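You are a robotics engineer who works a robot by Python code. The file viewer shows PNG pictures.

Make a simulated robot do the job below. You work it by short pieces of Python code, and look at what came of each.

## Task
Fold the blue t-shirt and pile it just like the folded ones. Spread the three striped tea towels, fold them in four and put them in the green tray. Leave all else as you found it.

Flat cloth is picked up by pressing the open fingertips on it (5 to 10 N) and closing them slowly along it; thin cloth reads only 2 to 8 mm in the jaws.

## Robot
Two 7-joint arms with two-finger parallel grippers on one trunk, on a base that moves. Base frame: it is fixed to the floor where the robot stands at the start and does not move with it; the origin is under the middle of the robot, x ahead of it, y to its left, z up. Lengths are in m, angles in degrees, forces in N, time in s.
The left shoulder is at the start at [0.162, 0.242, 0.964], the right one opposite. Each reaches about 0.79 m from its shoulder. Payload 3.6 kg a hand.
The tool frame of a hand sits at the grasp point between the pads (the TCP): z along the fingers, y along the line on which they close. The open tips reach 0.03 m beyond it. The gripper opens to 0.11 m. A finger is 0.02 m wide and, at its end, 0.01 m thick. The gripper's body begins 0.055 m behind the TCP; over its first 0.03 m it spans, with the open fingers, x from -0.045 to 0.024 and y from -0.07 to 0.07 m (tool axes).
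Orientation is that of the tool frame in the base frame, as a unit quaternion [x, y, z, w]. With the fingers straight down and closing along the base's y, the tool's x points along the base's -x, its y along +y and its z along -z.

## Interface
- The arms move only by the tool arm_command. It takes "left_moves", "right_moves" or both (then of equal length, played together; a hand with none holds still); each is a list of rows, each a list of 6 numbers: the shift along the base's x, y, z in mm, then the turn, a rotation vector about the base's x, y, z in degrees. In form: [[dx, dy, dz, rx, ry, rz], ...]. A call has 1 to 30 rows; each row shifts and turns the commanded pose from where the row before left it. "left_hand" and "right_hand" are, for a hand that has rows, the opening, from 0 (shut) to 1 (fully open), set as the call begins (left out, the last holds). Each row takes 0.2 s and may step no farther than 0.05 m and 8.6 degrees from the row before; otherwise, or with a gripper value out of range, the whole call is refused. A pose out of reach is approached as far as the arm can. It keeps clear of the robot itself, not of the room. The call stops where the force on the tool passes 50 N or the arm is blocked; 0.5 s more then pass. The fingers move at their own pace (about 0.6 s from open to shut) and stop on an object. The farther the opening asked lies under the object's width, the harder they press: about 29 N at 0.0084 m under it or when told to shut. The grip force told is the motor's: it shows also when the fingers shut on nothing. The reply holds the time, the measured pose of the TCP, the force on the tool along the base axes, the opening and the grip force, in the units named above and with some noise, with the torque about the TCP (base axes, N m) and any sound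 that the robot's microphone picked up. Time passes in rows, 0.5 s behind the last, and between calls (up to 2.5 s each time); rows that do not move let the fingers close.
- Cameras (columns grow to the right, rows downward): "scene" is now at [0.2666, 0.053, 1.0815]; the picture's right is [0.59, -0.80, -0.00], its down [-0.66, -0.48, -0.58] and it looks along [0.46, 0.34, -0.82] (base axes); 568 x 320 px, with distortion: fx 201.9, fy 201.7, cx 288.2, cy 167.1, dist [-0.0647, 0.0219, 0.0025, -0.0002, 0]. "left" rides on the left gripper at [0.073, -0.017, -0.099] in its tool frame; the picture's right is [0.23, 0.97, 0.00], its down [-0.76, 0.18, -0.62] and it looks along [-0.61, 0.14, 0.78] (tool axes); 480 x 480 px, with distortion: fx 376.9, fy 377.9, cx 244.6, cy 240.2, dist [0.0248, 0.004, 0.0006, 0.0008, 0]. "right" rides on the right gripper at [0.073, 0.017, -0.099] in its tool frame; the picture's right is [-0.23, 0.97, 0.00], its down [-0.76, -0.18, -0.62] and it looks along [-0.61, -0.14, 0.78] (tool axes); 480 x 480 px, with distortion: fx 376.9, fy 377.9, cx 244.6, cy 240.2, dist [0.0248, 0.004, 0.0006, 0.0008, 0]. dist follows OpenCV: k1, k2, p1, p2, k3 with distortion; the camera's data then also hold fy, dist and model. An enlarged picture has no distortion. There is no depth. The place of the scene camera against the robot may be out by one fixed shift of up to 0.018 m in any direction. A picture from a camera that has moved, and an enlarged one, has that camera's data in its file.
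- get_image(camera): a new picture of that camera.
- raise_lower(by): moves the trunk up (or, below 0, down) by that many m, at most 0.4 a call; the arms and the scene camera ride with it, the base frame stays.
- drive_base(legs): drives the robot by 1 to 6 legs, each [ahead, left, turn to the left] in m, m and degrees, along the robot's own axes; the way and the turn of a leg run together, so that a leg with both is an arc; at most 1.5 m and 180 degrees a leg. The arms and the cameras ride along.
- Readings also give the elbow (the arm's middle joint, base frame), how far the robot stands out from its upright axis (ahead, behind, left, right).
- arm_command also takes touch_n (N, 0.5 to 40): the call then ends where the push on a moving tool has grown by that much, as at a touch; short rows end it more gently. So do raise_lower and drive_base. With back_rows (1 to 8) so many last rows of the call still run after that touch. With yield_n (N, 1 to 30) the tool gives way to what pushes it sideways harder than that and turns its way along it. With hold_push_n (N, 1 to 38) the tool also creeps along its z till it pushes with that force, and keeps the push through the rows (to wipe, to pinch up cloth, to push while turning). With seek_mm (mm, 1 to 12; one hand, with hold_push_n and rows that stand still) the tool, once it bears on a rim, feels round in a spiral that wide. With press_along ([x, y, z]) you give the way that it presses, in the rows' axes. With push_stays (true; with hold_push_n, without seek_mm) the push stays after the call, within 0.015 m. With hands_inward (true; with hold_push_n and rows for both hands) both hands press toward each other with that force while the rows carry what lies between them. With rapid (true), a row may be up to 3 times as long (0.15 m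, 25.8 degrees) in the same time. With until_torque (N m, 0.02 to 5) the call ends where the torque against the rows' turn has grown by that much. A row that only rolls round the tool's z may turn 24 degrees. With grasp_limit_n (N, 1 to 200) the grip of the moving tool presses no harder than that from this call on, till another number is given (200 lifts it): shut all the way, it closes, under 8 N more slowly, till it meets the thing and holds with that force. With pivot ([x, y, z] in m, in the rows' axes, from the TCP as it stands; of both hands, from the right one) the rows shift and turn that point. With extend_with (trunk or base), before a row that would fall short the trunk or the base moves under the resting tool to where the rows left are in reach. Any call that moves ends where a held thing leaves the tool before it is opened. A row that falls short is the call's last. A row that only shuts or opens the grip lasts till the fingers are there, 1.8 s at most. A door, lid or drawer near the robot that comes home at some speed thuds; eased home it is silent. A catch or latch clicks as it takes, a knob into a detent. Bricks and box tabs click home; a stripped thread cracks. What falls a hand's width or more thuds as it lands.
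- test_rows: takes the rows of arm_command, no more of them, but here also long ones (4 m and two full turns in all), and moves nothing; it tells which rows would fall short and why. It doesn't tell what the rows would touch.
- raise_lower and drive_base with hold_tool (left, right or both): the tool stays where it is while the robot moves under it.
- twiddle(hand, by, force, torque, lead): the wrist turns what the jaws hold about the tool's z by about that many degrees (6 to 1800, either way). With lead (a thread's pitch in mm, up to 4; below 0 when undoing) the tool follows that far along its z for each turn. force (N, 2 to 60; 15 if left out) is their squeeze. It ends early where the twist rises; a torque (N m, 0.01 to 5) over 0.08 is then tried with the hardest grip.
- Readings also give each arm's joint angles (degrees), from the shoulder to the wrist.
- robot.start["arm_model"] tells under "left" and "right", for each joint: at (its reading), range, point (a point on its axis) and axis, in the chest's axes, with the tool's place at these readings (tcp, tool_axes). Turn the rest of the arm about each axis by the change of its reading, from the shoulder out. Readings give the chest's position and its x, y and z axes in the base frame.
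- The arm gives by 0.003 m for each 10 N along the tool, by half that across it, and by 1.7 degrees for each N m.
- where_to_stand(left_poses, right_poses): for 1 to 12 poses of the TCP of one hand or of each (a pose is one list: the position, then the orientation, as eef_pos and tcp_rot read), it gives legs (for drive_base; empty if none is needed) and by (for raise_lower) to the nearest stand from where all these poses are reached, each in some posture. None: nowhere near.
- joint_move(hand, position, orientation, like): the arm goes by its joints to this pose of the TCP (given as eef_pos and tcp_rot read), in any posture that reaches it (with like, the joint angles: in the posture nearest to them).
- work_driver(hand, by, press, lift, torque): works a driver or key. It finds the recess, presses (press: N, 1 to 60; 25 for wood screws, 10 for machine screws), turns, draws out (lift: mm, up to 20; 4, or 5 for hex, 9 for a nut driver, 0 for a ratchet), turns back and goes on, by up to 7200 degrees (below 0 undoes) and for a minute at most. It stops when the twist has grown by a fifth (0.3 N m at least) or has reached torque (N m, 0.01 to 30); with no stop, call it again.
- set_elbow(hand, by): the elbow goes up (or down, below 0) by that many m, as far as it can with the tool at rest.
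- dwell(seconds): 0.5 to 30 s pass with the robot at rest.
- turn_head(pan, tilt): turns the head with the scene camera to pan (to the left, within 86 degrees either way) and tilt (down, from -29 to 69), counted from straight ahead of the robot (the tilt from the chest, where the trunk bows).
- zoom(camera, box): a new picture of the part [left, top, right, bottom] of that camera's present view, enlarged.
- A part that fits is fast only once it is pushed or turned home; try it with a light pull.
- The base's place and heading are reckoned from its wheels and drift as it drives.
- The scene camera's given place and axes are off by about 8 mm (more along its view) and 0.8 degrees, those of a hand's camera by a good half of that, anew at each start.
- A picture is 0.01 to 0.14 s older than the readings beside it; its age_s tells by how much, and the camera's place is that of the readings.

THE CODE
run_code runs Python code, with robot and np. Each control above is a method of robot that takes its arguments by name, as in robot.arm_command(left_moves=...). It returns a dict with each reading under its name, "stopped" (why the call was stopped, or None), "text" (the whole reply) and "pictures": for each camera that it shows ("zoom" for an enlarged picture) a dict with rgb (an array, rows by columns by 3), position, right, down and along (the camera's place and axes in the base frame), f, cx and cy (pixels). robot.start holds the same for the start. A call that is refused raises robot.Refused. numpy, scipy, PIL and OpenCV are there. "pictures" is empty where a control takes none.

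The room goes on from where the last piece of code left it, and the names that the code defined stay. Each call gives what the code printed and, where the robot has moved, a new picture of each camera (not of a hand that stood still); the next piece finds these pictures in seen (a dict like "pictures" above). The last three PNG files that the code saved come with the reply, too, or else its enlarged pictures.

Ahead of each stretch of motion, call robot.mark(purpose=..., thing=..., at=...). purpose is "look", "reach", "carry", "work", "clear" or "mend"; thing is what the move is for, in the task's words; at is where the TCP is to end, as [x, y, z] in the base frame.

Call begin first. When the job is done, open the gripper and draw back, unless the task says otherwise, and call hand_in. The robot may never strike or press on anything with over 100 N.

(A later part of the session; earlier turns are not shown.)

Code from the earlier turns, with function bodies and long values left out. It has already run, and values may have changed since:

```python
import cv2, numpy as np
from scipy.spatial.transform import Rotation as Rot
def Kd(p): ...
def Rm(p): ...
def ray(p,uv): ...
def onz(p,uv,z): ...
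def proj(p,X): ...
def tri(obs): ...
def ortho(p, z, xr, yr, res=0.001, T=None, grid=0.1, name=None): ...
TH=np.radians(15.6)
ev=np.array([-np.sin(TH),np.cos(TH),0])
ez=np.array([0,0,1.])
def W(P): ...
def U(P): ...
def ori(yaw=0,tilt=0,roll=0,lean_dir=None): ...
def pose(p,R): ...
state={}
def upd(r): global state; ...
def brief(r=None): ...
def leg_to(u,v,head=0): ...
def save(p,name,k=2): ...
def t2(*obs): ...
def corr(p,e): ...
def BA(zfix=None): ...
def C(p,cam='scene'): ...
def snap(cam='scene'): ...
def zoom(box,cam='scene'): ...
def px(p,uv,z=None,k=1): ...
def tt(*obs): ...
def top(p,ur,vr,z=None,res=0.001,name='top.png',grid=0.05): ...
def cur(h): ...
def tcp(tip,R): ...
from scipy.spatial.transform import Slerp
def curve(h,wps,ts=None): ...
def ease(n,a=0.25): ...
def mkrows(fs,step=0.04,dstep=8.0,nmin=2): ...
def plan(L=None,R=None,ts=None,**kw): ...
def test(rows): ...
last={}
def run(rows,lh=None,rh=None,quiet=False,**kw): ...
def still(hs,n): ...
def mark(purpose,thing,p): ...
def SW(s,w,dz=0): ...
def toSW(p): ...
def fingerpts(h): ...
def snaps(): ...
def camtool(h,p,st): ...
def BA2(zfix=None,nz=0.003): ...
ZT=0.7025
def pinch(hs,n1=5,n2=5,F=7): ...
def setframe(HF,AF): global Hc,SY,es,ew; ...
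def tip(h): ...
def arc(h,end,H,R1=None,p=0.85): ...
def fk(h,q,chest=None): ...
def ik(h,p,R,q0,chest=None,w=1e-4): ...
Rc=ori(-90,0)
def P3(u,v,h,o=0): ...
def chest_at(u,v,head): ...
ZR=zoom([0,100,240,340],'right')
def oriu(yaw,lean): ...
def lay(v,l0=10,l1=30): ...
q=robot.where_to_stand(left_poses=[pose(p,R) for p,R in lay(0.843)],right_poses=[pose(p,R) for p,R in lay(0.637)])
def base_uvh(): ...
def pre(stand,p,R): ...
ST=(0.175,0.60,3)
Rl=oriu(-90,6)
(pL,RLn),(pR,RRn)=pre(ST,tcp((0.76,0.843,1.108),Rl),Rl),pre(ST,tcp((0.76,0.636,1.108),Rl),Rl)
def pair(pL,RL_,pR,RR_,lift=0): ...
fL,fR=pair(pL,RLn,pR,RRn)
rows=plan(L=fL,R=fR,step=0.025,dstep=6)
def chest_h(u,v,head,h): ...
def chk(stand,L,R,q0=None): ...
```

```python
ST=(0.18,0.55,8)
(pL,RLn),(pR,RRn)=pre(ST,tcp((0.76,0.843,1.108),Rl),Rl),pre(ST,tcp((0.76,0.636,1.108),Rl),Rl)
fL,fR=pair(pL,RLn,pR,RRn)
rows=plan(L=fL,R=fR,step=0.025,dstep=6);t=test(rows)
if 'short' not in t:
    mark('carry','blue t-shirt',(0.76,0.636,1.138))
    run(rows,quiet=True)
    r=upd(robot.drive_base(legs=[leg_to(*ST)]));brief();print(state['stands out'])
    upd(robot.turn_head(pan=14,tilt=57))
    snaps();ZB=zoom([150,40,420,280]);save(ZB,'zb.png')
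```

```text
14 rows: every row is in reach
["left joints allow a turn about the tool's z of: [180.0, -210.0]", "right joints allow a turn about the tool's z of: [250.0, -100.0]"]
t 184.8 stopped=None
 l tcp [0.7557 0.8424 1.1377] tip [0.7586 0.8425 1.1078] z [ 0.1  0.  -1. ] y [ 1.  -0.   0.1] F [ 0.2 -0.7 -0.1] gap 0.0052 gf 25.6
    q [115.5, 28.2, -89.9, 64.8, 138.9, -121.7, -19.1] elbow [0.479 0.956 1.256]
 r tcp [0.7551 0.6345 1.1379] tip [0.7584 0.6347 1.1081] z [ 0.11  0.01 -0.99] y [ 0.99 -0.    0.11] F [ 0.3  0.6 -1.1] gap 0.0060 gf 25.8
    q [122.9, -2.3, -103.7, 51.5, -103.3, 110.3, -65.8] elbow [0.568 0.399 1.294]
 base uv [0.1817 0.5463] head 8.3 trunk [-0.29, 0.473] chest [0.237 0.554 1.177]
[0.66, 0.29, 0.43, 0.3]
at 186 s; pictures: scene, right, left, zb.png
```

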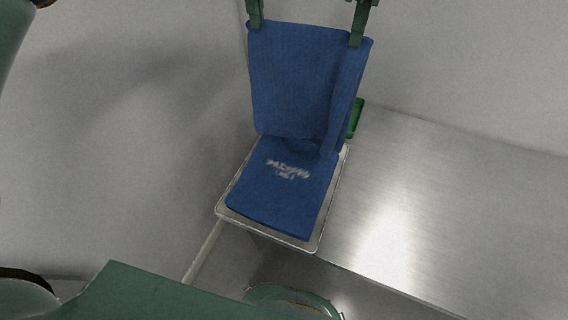

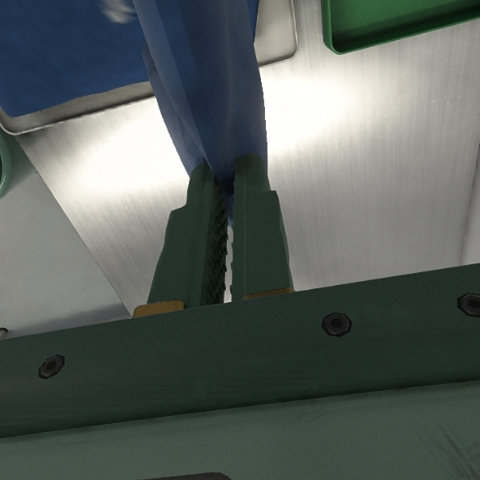

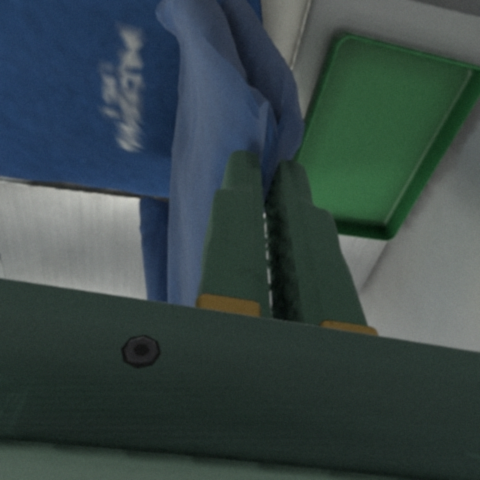

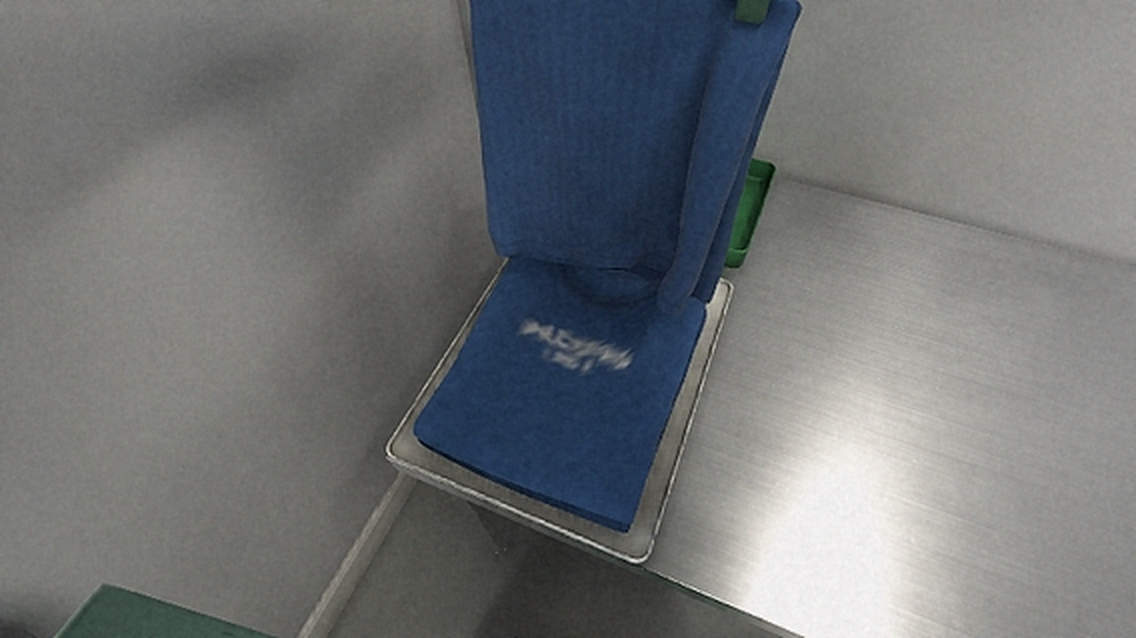

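```python
ZC=zoom([240,90,380,190]);save(ZC,'zc.png')
print('pile near corners',px(ZB,[(414,430),(631,527)],0.733,2),'tray corners',px(ZB,[(386,452),(648,562),(733,283)],ZT+0.012,2))
print('collar half corner',tt((ZB,(712,302),2),(last['right'],(200,5),1)))
ZR=zoom([60,0,340,230],'right');save(ZR,'zr.png',1.5)
ZL=zoom([100,0,380,300],'left');save(ZL,'zl.png',1.5)
```

```text
pile near corners [[0.4893 0.8643 0.733 ]
 [0.4824 0.5961 0.733 ]] tray corners [[0.4581 0.8886 0.7145]
 [0.4606 0.5682 0.7145]
 [0.8623 0.5719 0.7145]]
collar half corner (array([0.7601, 0.6277, 0.7765]), array([0.036, 0.036]))
at 186 s; pictures: zc.png, zr.png, zl.png
```

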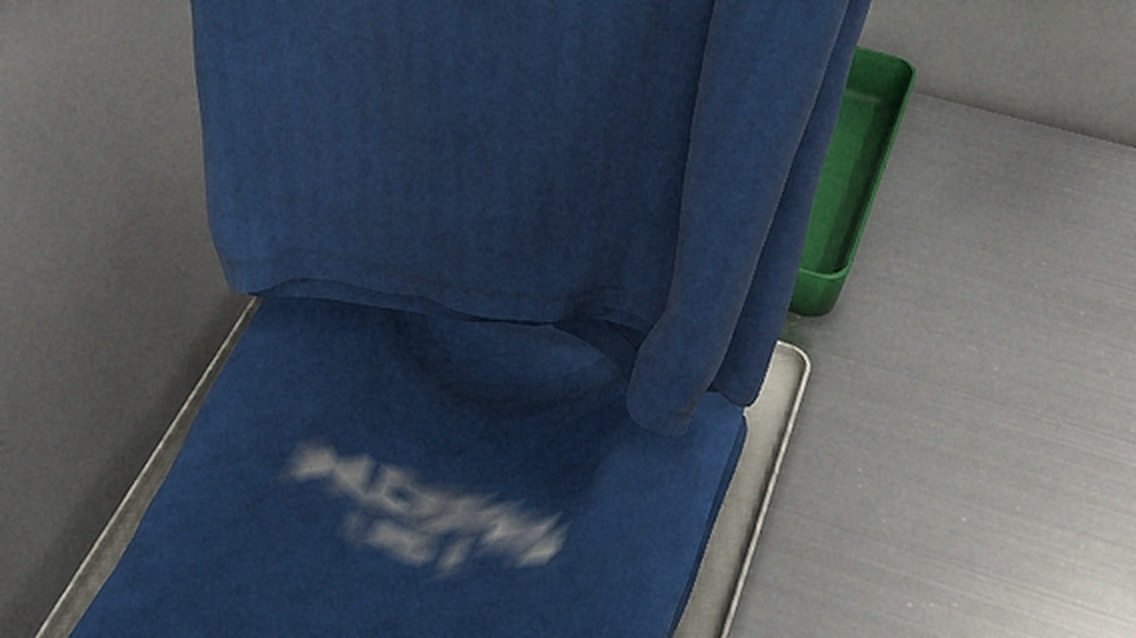

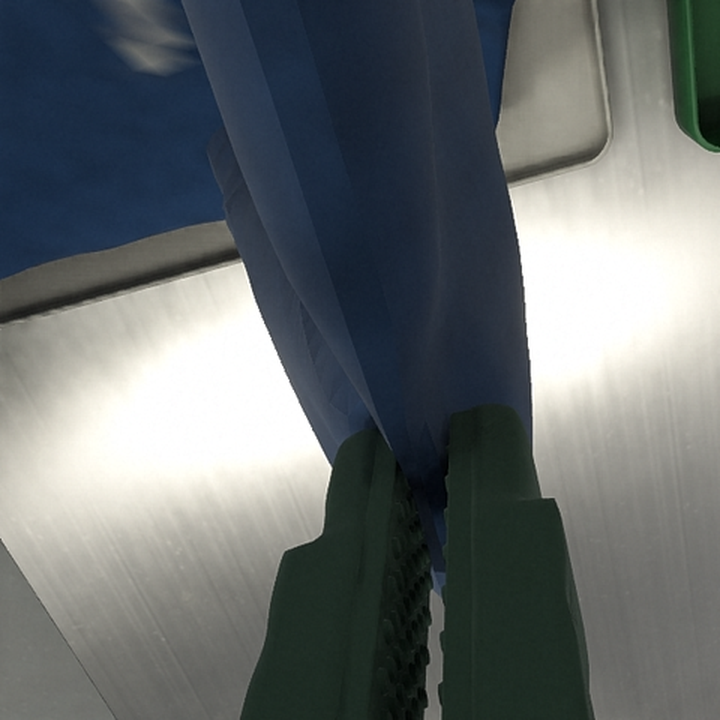

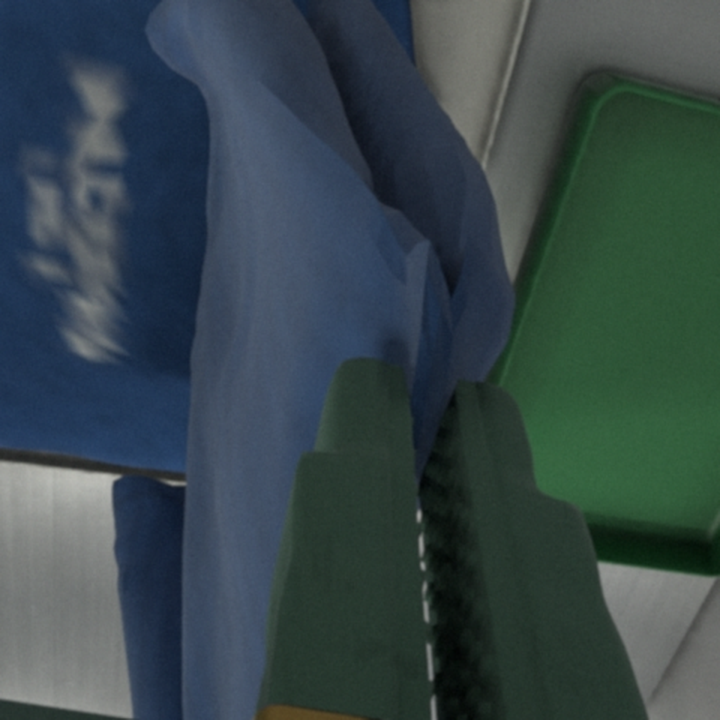

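```python
def laypath(vc,dv):
    pts=[(0.824,-0.008,1.088,20),(0.78,-0.006,1.045,20),(0.66,0,0.925,21),(0.56,0,0.815,22),(0.512,0,0.764,23)]
    return [(tcp((u,vc+dv+o,z),oriu(-90,l)),oriu(-90,l)) for u,o,z,l in pts]
LP,RP=laypath(0.733,0.104),laypath(0.733,-0.104)
rows=plan(L=LP,R=RP,step=0.025);t=test(rows)
```

```text
32 rows: every row is in reach
at 186 s; pictures: scene
```

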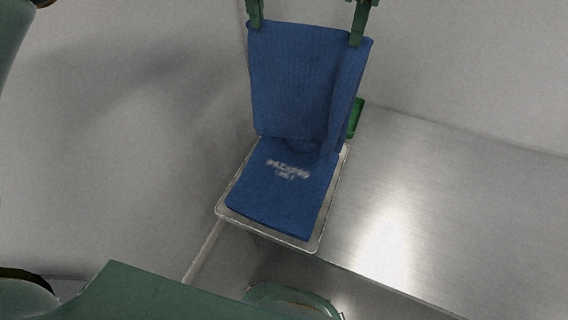

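```python
mark('carry','blue t-shirt',RP[-1][0])
r=upd(robot.raise_lower(by=0.07,hold_tool='both'));brief()
t=test(plan(L=LP,R=RP,step=0.025))
if 'short' not in t:
    run(plan(L=LP[:1],R=RP[:1],step=0.015),quiet=True)
    ZC=zoom([220,70,380,200]);save(ZC,'zc.png')
    run(plan(L=LP[1:3],R=RP[1:3],step=0.022));print(state['stands out'])
    ZB=zoom([190,60,400,270]);save(ZB,'zb.png')
```

```text
t 188.1 stopped=None
 l tcp [0.7563 0.843  1.1363] tip [0.7593 0.843  1.1064] z [ 0.1  0.  -1. ] y [ 1.  -0.   0.1] F [ 0.3 -0.4 -0.2] gap 0.0052 gf 25.2
    q [104.4, 27.3, -89.8, 63.0, 129.0, -112.5, -25.6] elbow [0.47  0.951 1.288]
 r tcp [0.7562 0.6358 1.1372] tip [0.7594 0.6359 1.1074] z [ 0.11  0.01 -0.99] y [ 0.99 -0.    0.11] F [ 0.1  0.9 -1. ] gap 0.0060 gf 25.9
    q [111.6, -3.2, -104.7, 49.4, -105.2, 103.1, -63.4] elbow [0.561 0.402 1.321]
 base uv [0.1818 0.5459] head 8.3 trunk [-0.36, 0.403] chest [0.218 0.552 1.245]
32 rows: every row is in reach
["left joints allow a turn about the tool's z of: [140.0, -210.0]", "right joints allow a turn about the tool's z of: [240.0, -110.0]"]
["left joints allow a turn about the tool's z of: [160.0, -180.0]", "right joints allow a turn about the tool's z of: [200.0, -180.0]"]
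t 194.4 stopped=None
 l tcp [0.6492 0.8376 0.953 ] tip [0.6599 0.8376 0.925 ] z [ 0.36  0.   -0.93] y [ 0.93 -0.    0.36] F [ 0.4 -0.9  0.3] gap 0.0052 gf 25.4
    q [82.3, 49.9, -94.3, 108.5, 81.5, -79.1, -10.2] elbow [0.385 1.042 1.192]
 r tcp [0.6492 0.6285 0.953 ] tip [0.66   0.6284 0.925 ] z [ 0.36 -0.   -0.93] y [0.93 0.   0.36] F [ 0.4  0.7 -0.6] gap 0.0060 gf 25.5
    q [98.5, 3.8, -114.6, 92.8, -134.3, 82.4, -8.9] elbow [0.579 0.365 1.249]
 base uv [0.1817 0.5459] head 8.3 trunk [-0.36, 0.403] chest [0.216 0.552 1.248]
[0.54, 0.29, 0.53, 0.31]
at 194 s; pictures: scene, right, left, zc.png, zb.png
```

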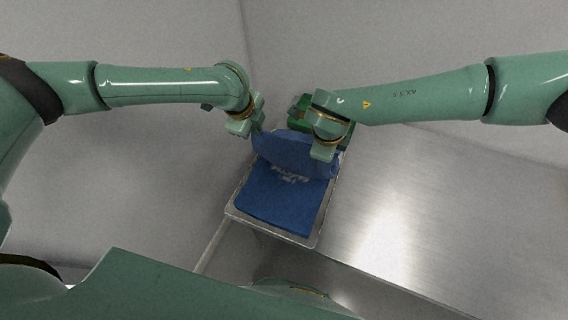

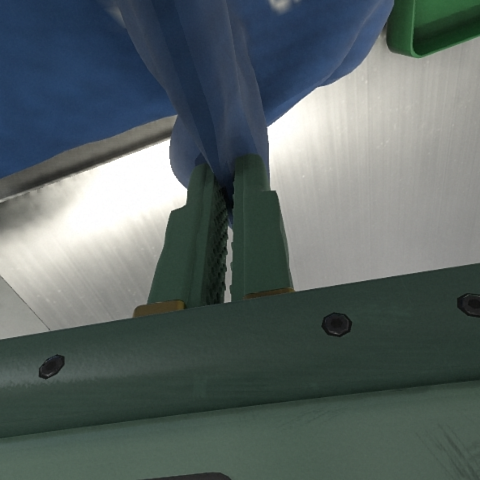

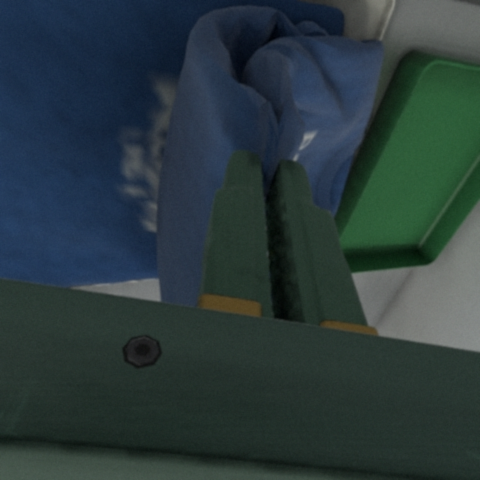

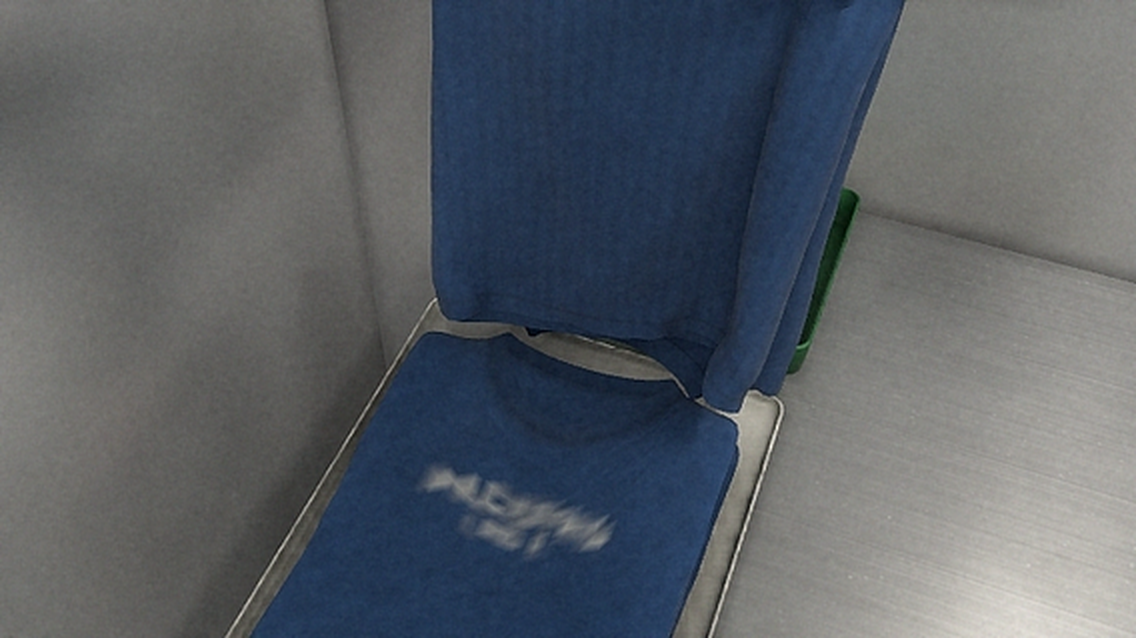

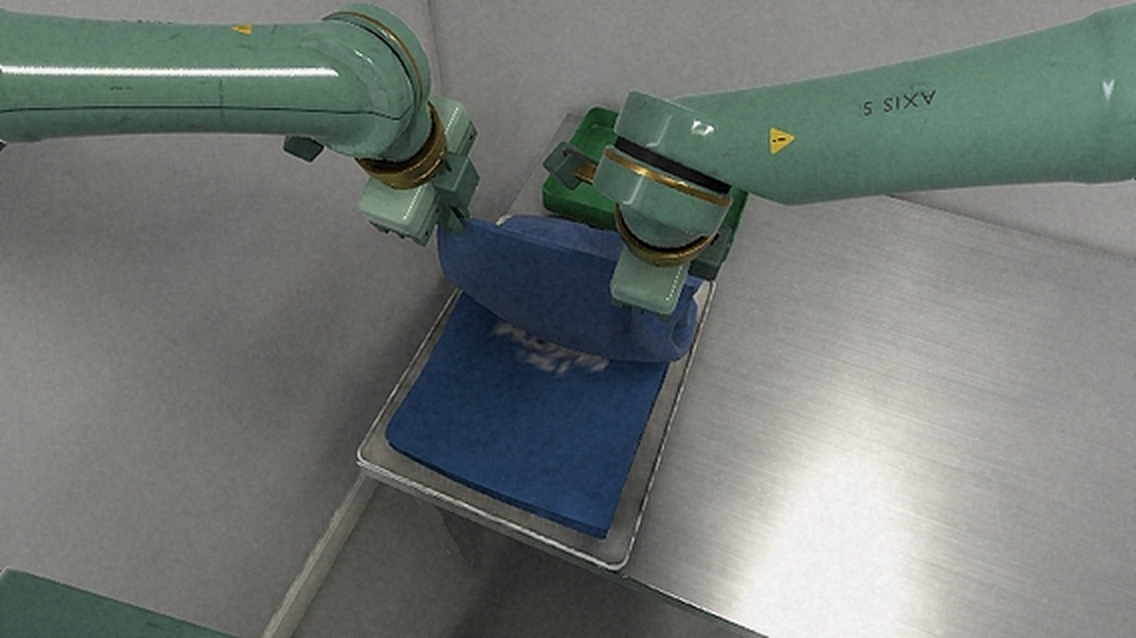

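```python
run(plan(L=LP[3:],R=RP[3:],step=0.02));print(state['stands out'])
snaps();ZB=zoom([200,90,390,260]);save(ZB,'zb.png');_=top(ZB,(0.42,0.95),(0.5,0.97),z=0.75,res=0.0007,name='top.png')
```

```text
["left joints allow a turn about the tool's z of: [210.0, -240.0]", "right joints allow a turn about the tool's z of: [150.0, -210.0]"]
t 197.8 stopped=None
 l tcp [0.5    0.8377 0.7925] tip [0.5118 0.8377 0.7649] z [ 0.39  0.   -0.92] y [0.92 0.   0.39] F [ 1.2 -0.9  0.9] gap 0.0052 gf 24.4
    q [56.0, 57.1, -103.3, 118.3, 36.7, -66.4, 8.7] elbow [0.31  1.059 1.116]
 r tcp [0.5002 0.6288 0.7922] tip [0.5119 0.6289 0.7646] z [ 0.39  0.   -0.92] y [ 0.92 -0.    0.39] F [ 1.   0.7 -0.1] gap 0.0060 gf 25.8
    q [77.9, -8.3, -129.6, 95.7, -159.5, 85.8, 19.6] elbow [0.542 0.422 1.133]
 base uv [0.1818 0.5459] head 8.3 trunk [-0.36, 0.403] chest [0.217 0.552 1.246]
[0.41, 0.29, 0.56, 0.3]
at 198 s; pictures: scene, right, left, zb.png, top.png
```

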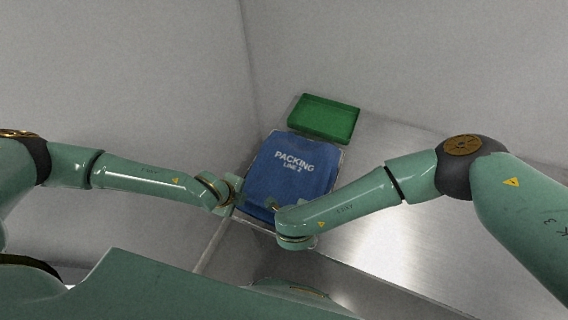

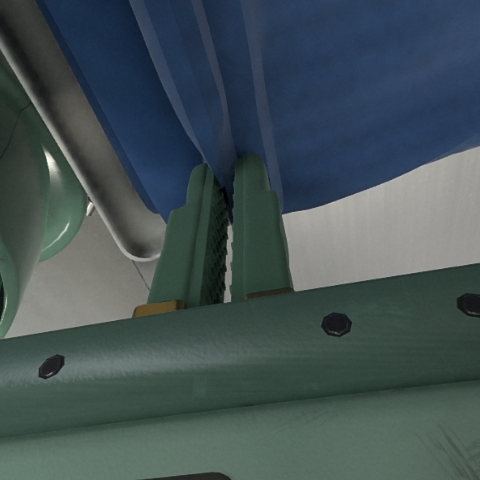

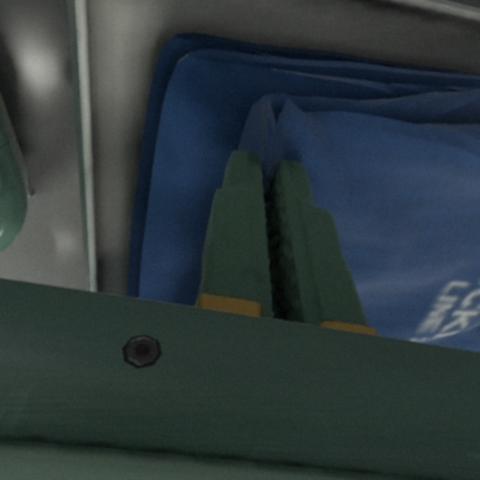

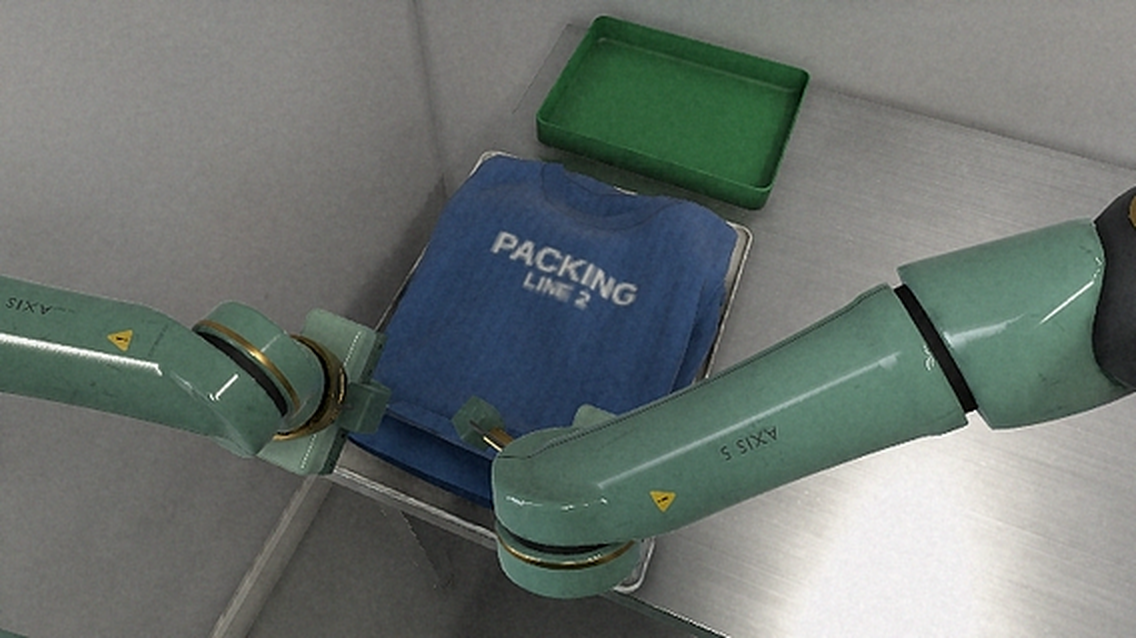

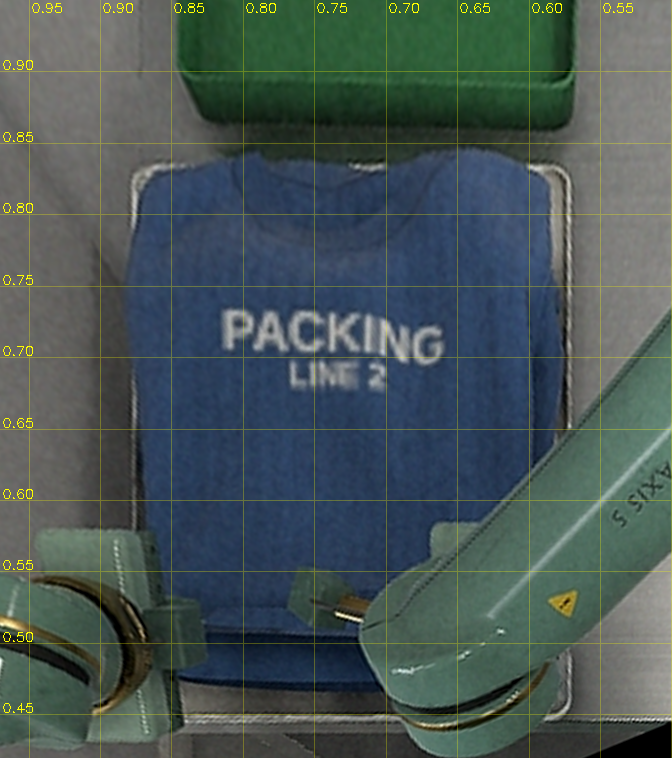

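```python
ZC=zoom([255,115,355,190]);save(ZC,'zc.png')
```

```text
at 198 s; pictures: zc.png
```

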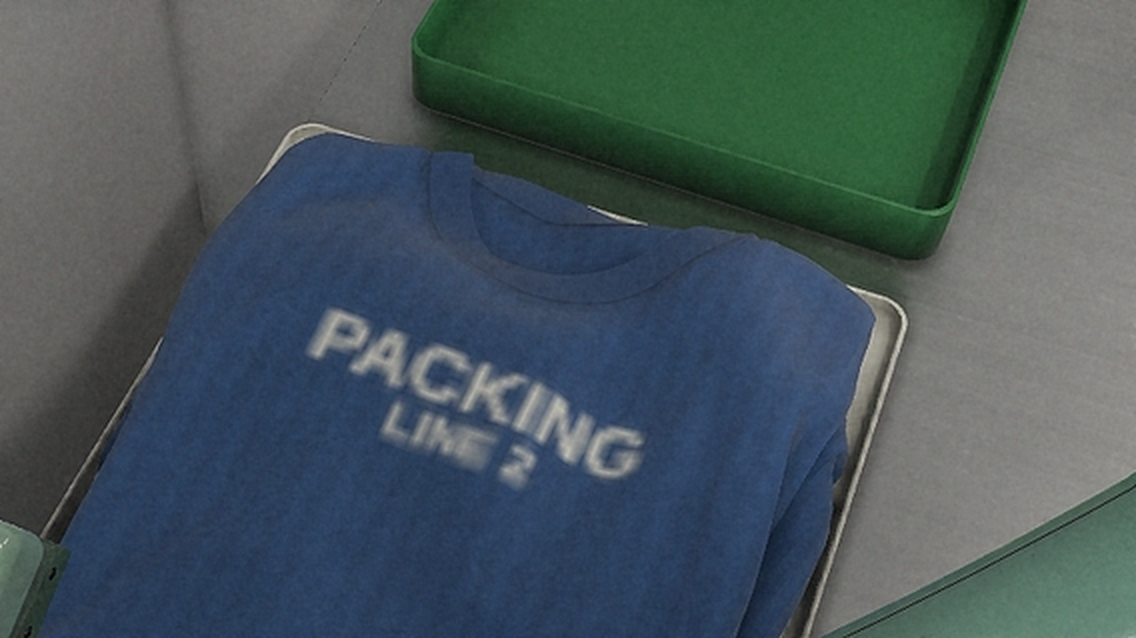

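```python
ZL=zoom([340,220,480,360],'left');save(ZL,'zl.png',1.5)
print(tt((last['left'],(458,288),1),(ZC,(392,420),2)),tt((last['left'],(430,326),1),(ZC,(468,452),2)))
```

```text
(array([0.6744, 0.7588, 0.7735]), array([0.0016, 0.0016])) (array([0.671 , 0.7235, 0.7757]), array([0.0022, 0.0022]))
at 198 s; pictures: zl.png
```

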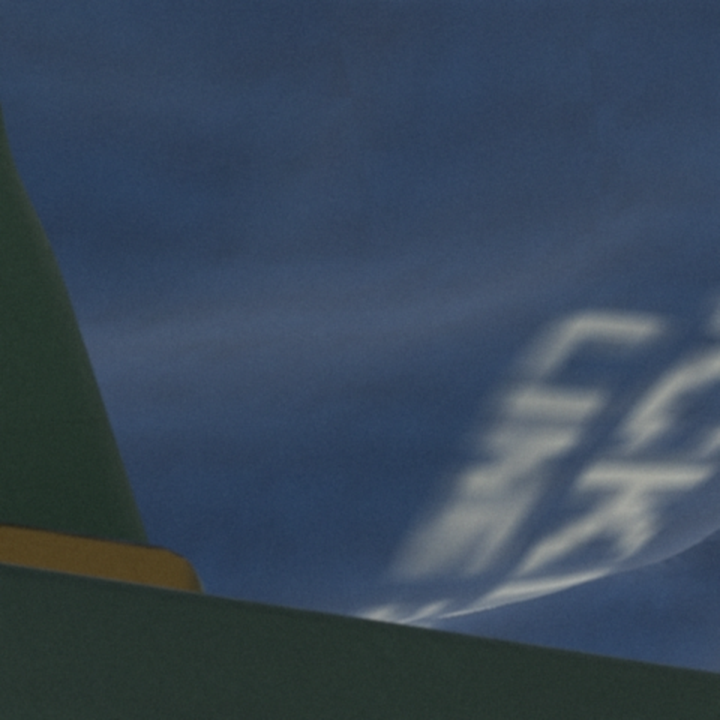

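```python
def both(pts,dv=0.104,vc=0.733):
    return [[(tcp((u,vc+s*dv,z),oriu(-90,l)),oriu(-90,l)) for u,z,l in pts] for s in(1,-1)]
a,b=both([(0.497,0.754,25)]);rows=plan(L=a,R=b,step=0.008);t=test(rows)
a2,b2=both([(0.497,0.754,25),(0.475,0.756,25),(0.465,0.785,20),(0.485,0.84,12)]);t2=test(plan(L=a2,R=b2,step=0.02))
if 'short' not in t+t2:
    run(rows,quiet=True)
    mark('clear','blue t-shirt',b2[-1][0])
    run(still(['left','right'],1),lh=0.25,rh=0.25,quiet=True)
    run(plan(L=a2[1:],R=b2[1:],step=0.02));print(state['stands out'])
    snaps();ZB=zoom([200,90,390,260]);save(ZB,'zb.png');_=top(ZB,(0.42,0.95),(0.5,0.97),z=0.75,res=0.0007,name='top.png')
```

```text
3 rows: every row is in reach
10 rows: every row is in reach
["left joints allow a turn about the tool's z of: [210.0, -250.0]", "right joints allow a turn about the tool's z of: [150.0, -210.0]"]
["left joints allow a turn about the tool's z of: [210.0, -250.0]", "right joints allow a turn about the tool's z of: [150.0, -210.0]"]
["left joints allow a turn about the tool's z of: [190.0, -170.0]", "right joints allow a turn about the tool's z of: [170.0, -210.0]"]
t 203.4 stopped=None
 l tcp [0.4751 0.8375 0.8661] tip [0.4813 0.8375 0.8367] z [ 0.2   0.   -0.98] y [0.98 0.   0.2 ] F [ 0.2 -0.3  0.3] gap 0.0273 gf 0.1
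    q [64.8, 62.6, -99.3, 130.4, 65.6, -81.2, 3.8] elbow [0.306 1.075 1.154]
 r tcp [0.4767 0.6293 0.8672] tip [0.4829 0.6293 0.8379] z [ 0.21 -0.   -0.98] y [0.98 0.01 0.21] F [ 0.3  0.3 -0.3] gap 0.0273 gf 0.1
    q [85.5, -3.1, -118.9, 107.2, -145.6, 88.0, 12.4] elbow [0.563 0.399 1.176]
 base uv [0.1817 0.5459] head 8.3 trunk [-0.36, 0.403] chest [0.217 0.552 1.246]
[0.43, 0.29, 0.57, 0.3]
at 203 s; pictures: scene, right, left, zb.png, top.png
```

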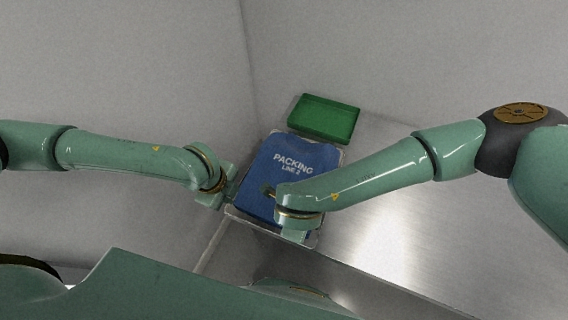

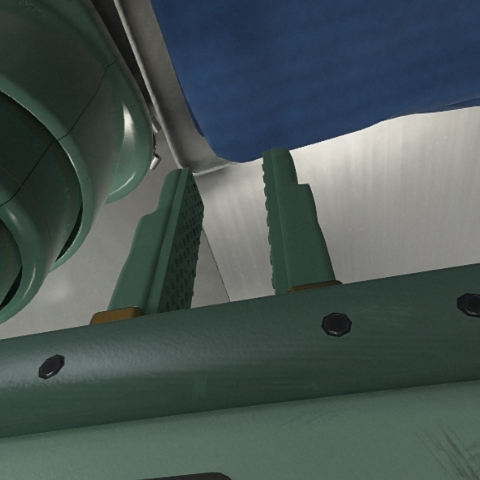

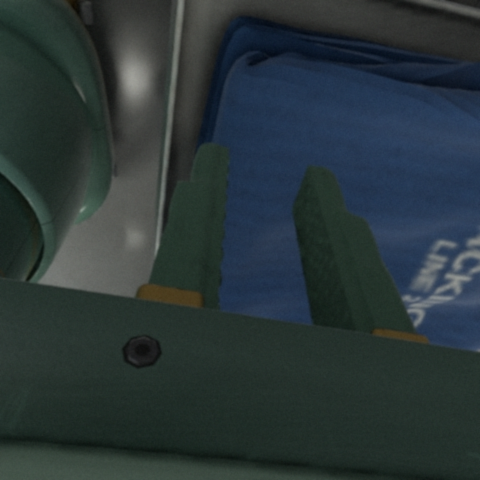

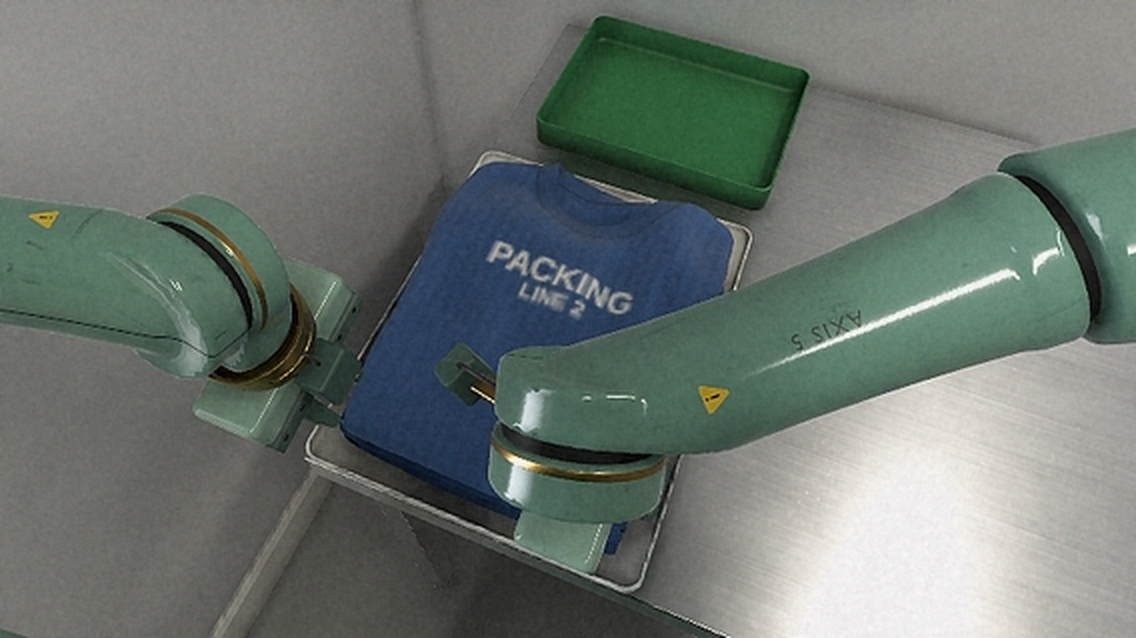

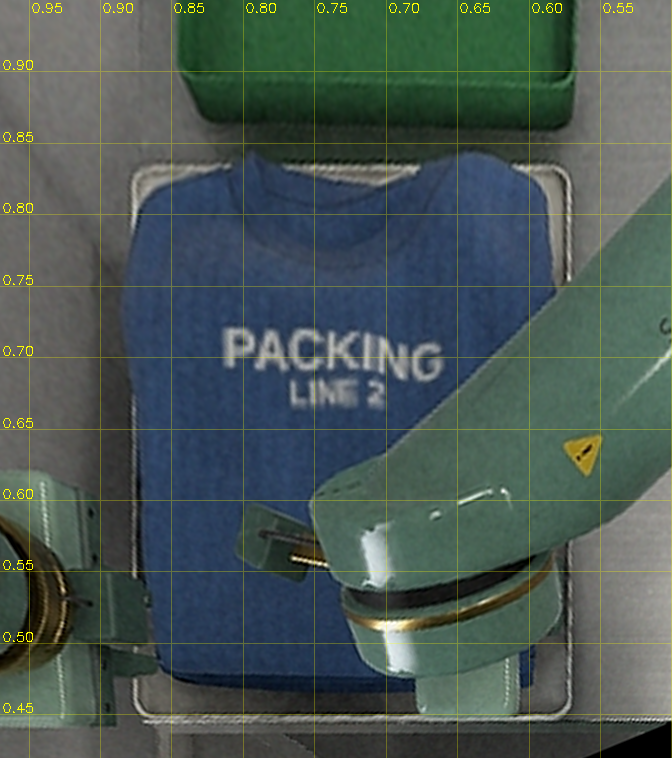

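```python
rows=plan(L=[((0.58,0.845,0.92),Rc),((0.73,0.84,0.95),Rc)],R=[((0.53,0.55,0.93),ori(-80)),((0.66,0.33,0.96),ori(-60))]);t=test(rows)
if 'short' not in t:
    mark('clear','blue t-shirt',(0.66,0.33,0.96));run(rows)
    snaps();ZB=zoom([215,110,365,255]);save(ZB,'zb.png');_=top(ZB,(0.42,0.95),(0.5,0.97),z=0.76,res=0.0007,name='top.png')
    ZL=zoom([0,0,480,330],'left');save(ZL,'zl.png',2)
```

```text
12 rows: every row is in reach
["left joints allow a turn about the tool's z of: [140.0, -220.0]", "right joints allow a turn about the tool's z of: [260.0, -90.0]"]
t 206.3 stopped=None
 l tcp [0.7301 0.8393 0.9498] tip [0.7299 0.8394 0.9198] z [-0.01  0.01 -1.  ] y [ 1.   -0.   -0.01] F [-0.1 -0.1  0.2] gap 0.0273 gf 0.1
    q [84.6, 27.3, -89.9, 63.7, 113.1, -97.9, -31.3] elbow [0.468 0.95  1.188]
 r tcp [0.6605 0.3296 0.9592] tip [0.6603 0.3297 0.9292] z [-0.  0. -1.] y [ 0.87  0.5  -0.  ] F [ 0.3  0.4 -0.3] gap 0.0273 gf 0.0
    q [108.4, 51.9, -124.7, 107.4, -110.6, 75.8, -80.0] elbow [0.51  0.116 1.275]
 base uv [0.1817 0.5459] head 8.3 trunk [-0.36, 0.403] chest [0.217 0.552 1.246]
at 206 s; pictures: scene, right, left, zb.png, top.png, zl.png
```

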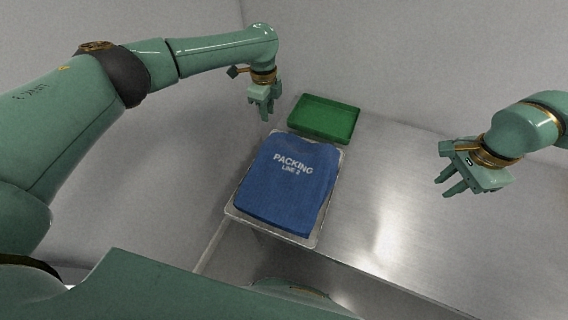

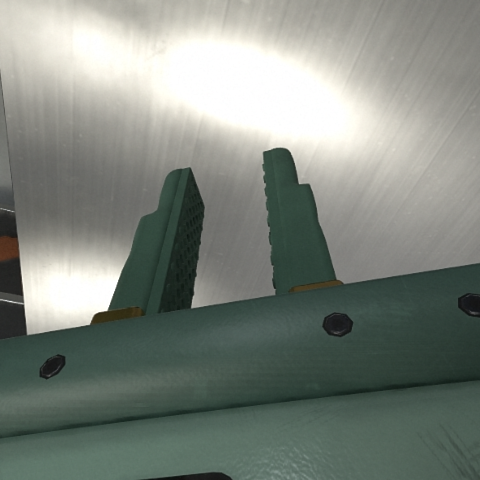

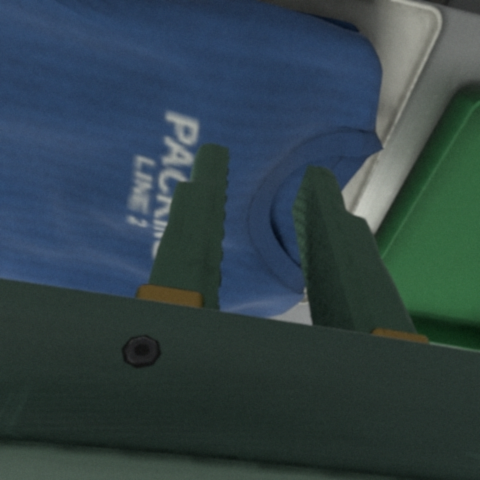

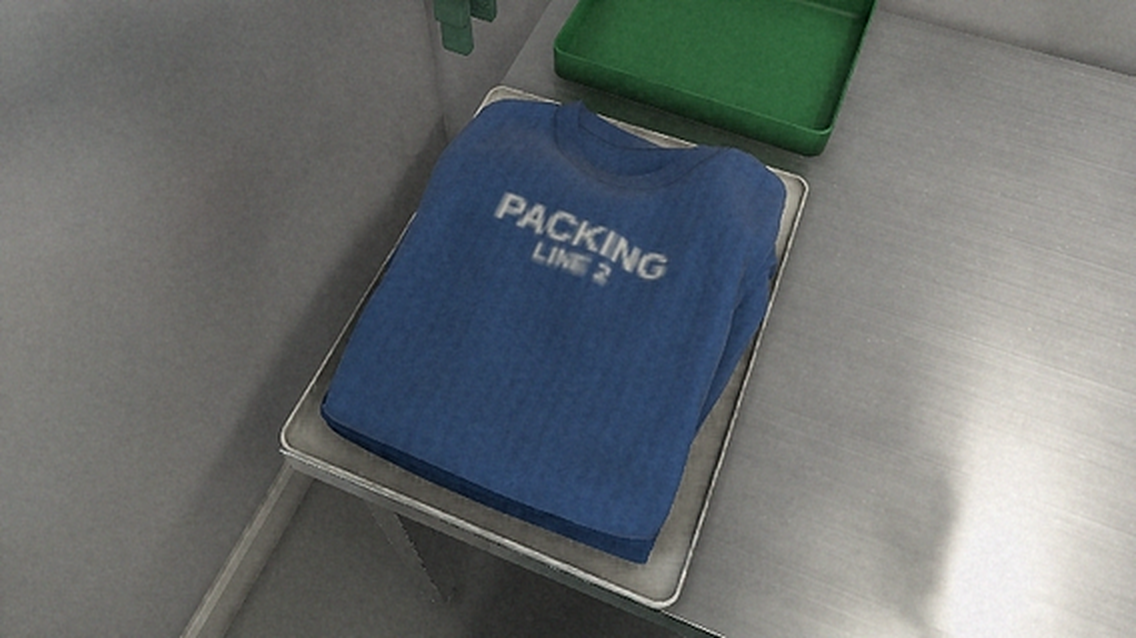

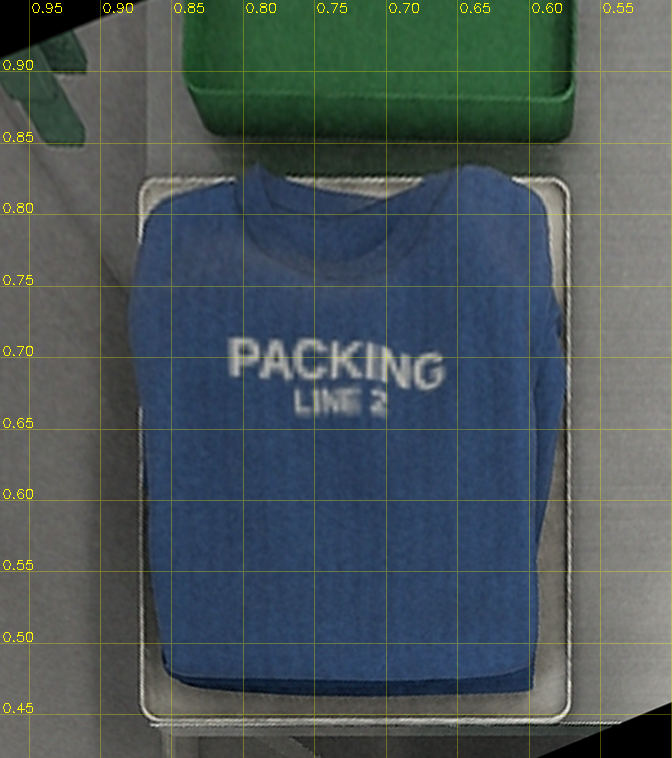

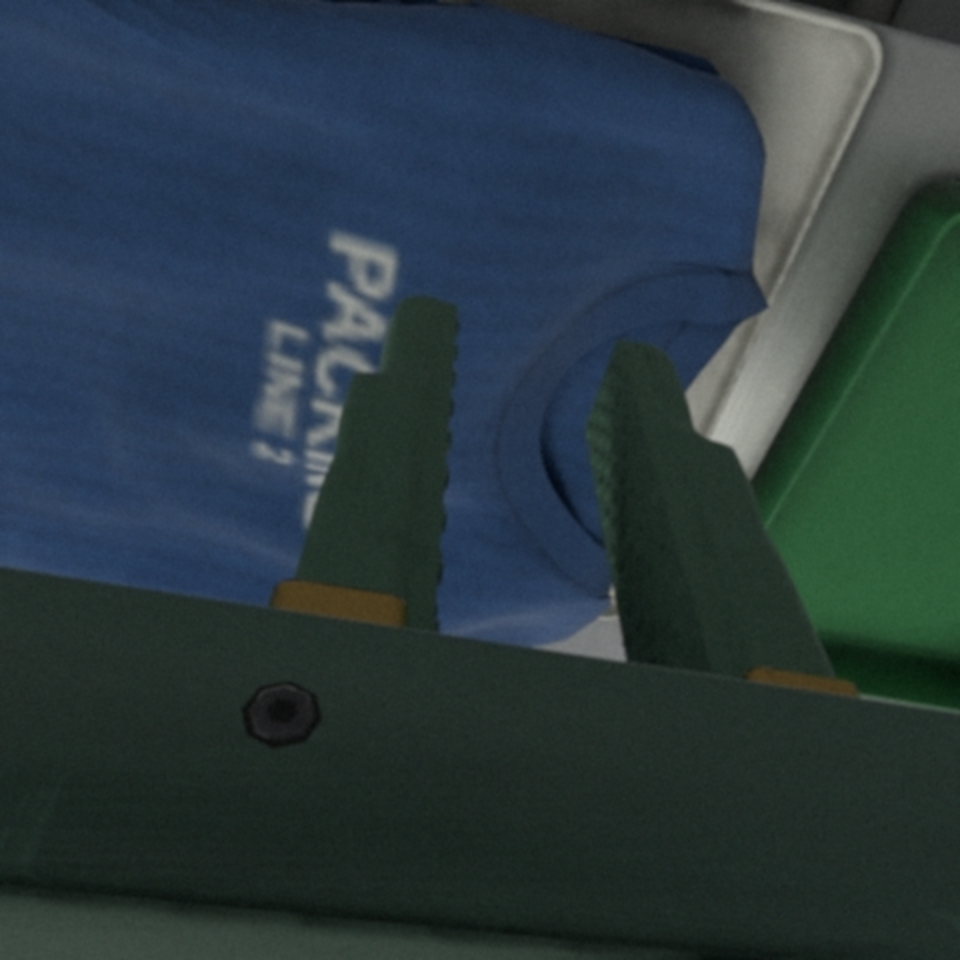

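```python
for n,a,b in(('P top',(392,252),(505,193)),('P foot',(332,236),(496,216)),('L top',(305,327),(538,243)),('2',(272,455),(603,274)),('collar pt',(768,306),(580,101)),('collar seam',(750,272),(560,104))):
    print(n,tt((ZL,a,2),(ZB,b,2)))
SHIRT0=ZB
```

```text
P top (array([0.6966, 0.8024, 0.7828]), array([0.0006, 0.0006]))
P foot (array([0.6755, 0.8014, 0.7781]), array([0.0008, 0.0008]))
L top (array([0.668 , 0.7613, 0.7714]), array([0.0011, 0.0011]))
2 (array([0.659 , 0.7013, 0.7748]), array([0.0005, 0.0005]))
collar pt (array([0.853 , 0.7974, 0.738 ]), array([0.0006, 0.0006]))
collar seam (array([0.8367, 0.8114, 0.7444]), array([0.0007, 0.0007]))
at 206 s; pictures: none, as the robot has not moved
```

```python
ZG=zoom([275,80,375,155]);save(ZG,'zg.png')
mark('reach','striped tea towels',(0.55,-0.32,0.96))
r=upd(robot.drive_base(legs=[leg_to(0.17,0.05,-8)]));brief()
upd(robot.turn_head(pan=-12,tilt=57))
snaps()
```

```text
t 210.1 stopped=None
 l tcp [0.7773 0.1644 0.9497] tip [0.7773 0.1647 0.9197] z [-0.    0.01 -1.  ] y [ 0.96 -0.29 -0.  ] F [ 0.  -0.2  0.3] gap 0.0273 gf 0.2
    q [84.5, 27.3, -89.9, 63.6, 113.0, -97.9, -31.4] elbow [0.558 0.346 1.188]
 r tcp [ 0.5646 -0.3046  0.9591] tip [ 0.5645 -0.3045  0.9291] z [-0.  0. -1.] y [ 0.97  0.23 -0.  ] F [ 0.5  0.2 -0.4] gap 0.0273 gf 0.0
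    q [108.5, 52.0, -124.7, 107.5, -110.6, 75.9, -80.0] elbow [ 0.359 -0.466  1.275]
 base uv [0.1659 0.0433] head -8.2 trunk [-0.359, 0.404] chest [0.203 0.035 1.246]
at 211 s; pictures: scene, right, left, zg.png
```

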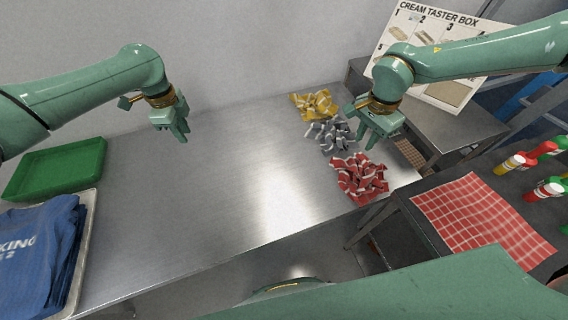

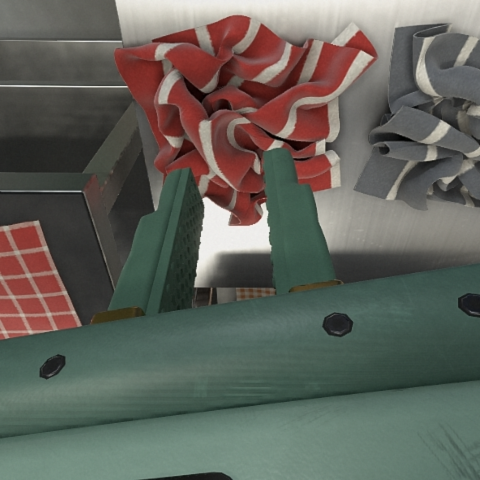

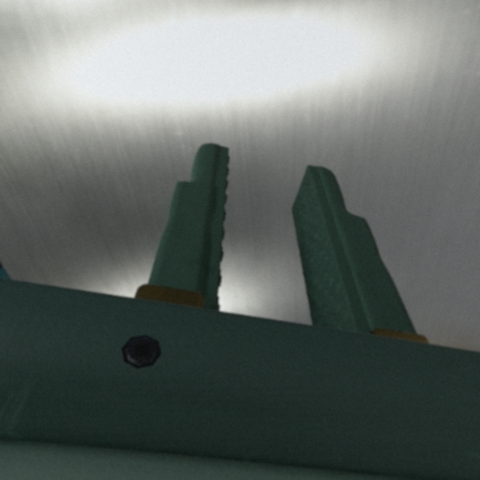

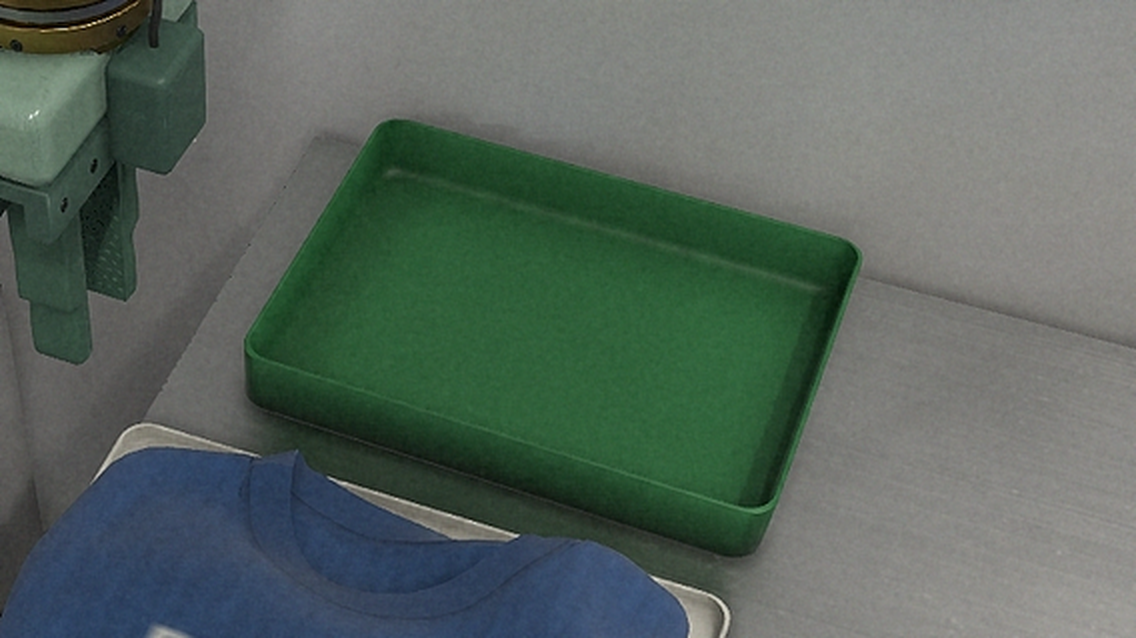

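```python
print('tray bottom',px(ZG,[(250,400),(750,556)],ZT,2));
for z in(0.74,0.75):print('rim',px(ZG,[(243,350),(772,515),(865,250),(385,115)],z,2))
ZT1=zoom([280,80,400,215]);save(ZT1,'zt.png',2.4)
ZR=zoom([100,0,400,240],'right');save(ZR,'zr.png',2)
ZP=zoom([0,170,130,320]);save(ZP,'zp.png',2)
```

```text
tray bottom [[0.9095 0.8449 0.7025]
 [0.9054 0.5692 0.7025]]
rim [[0.9074 0.8478 0.74  ]
 [0.9009 0.5667 0.74  ]
 [1.1072 0.5624 0.74  ]
 [1.1172 0.8453 0.74  ]]
rim [[0.8978 0.8437 0.75  ]
 [0.8915 0.5671 0.75  ]
 [1.0944 0.5629 0.75  ]
 [1.1043 0.8413 0.75  ]]
at 211 s; pictures: zt.png, zr.png, zp.png
```

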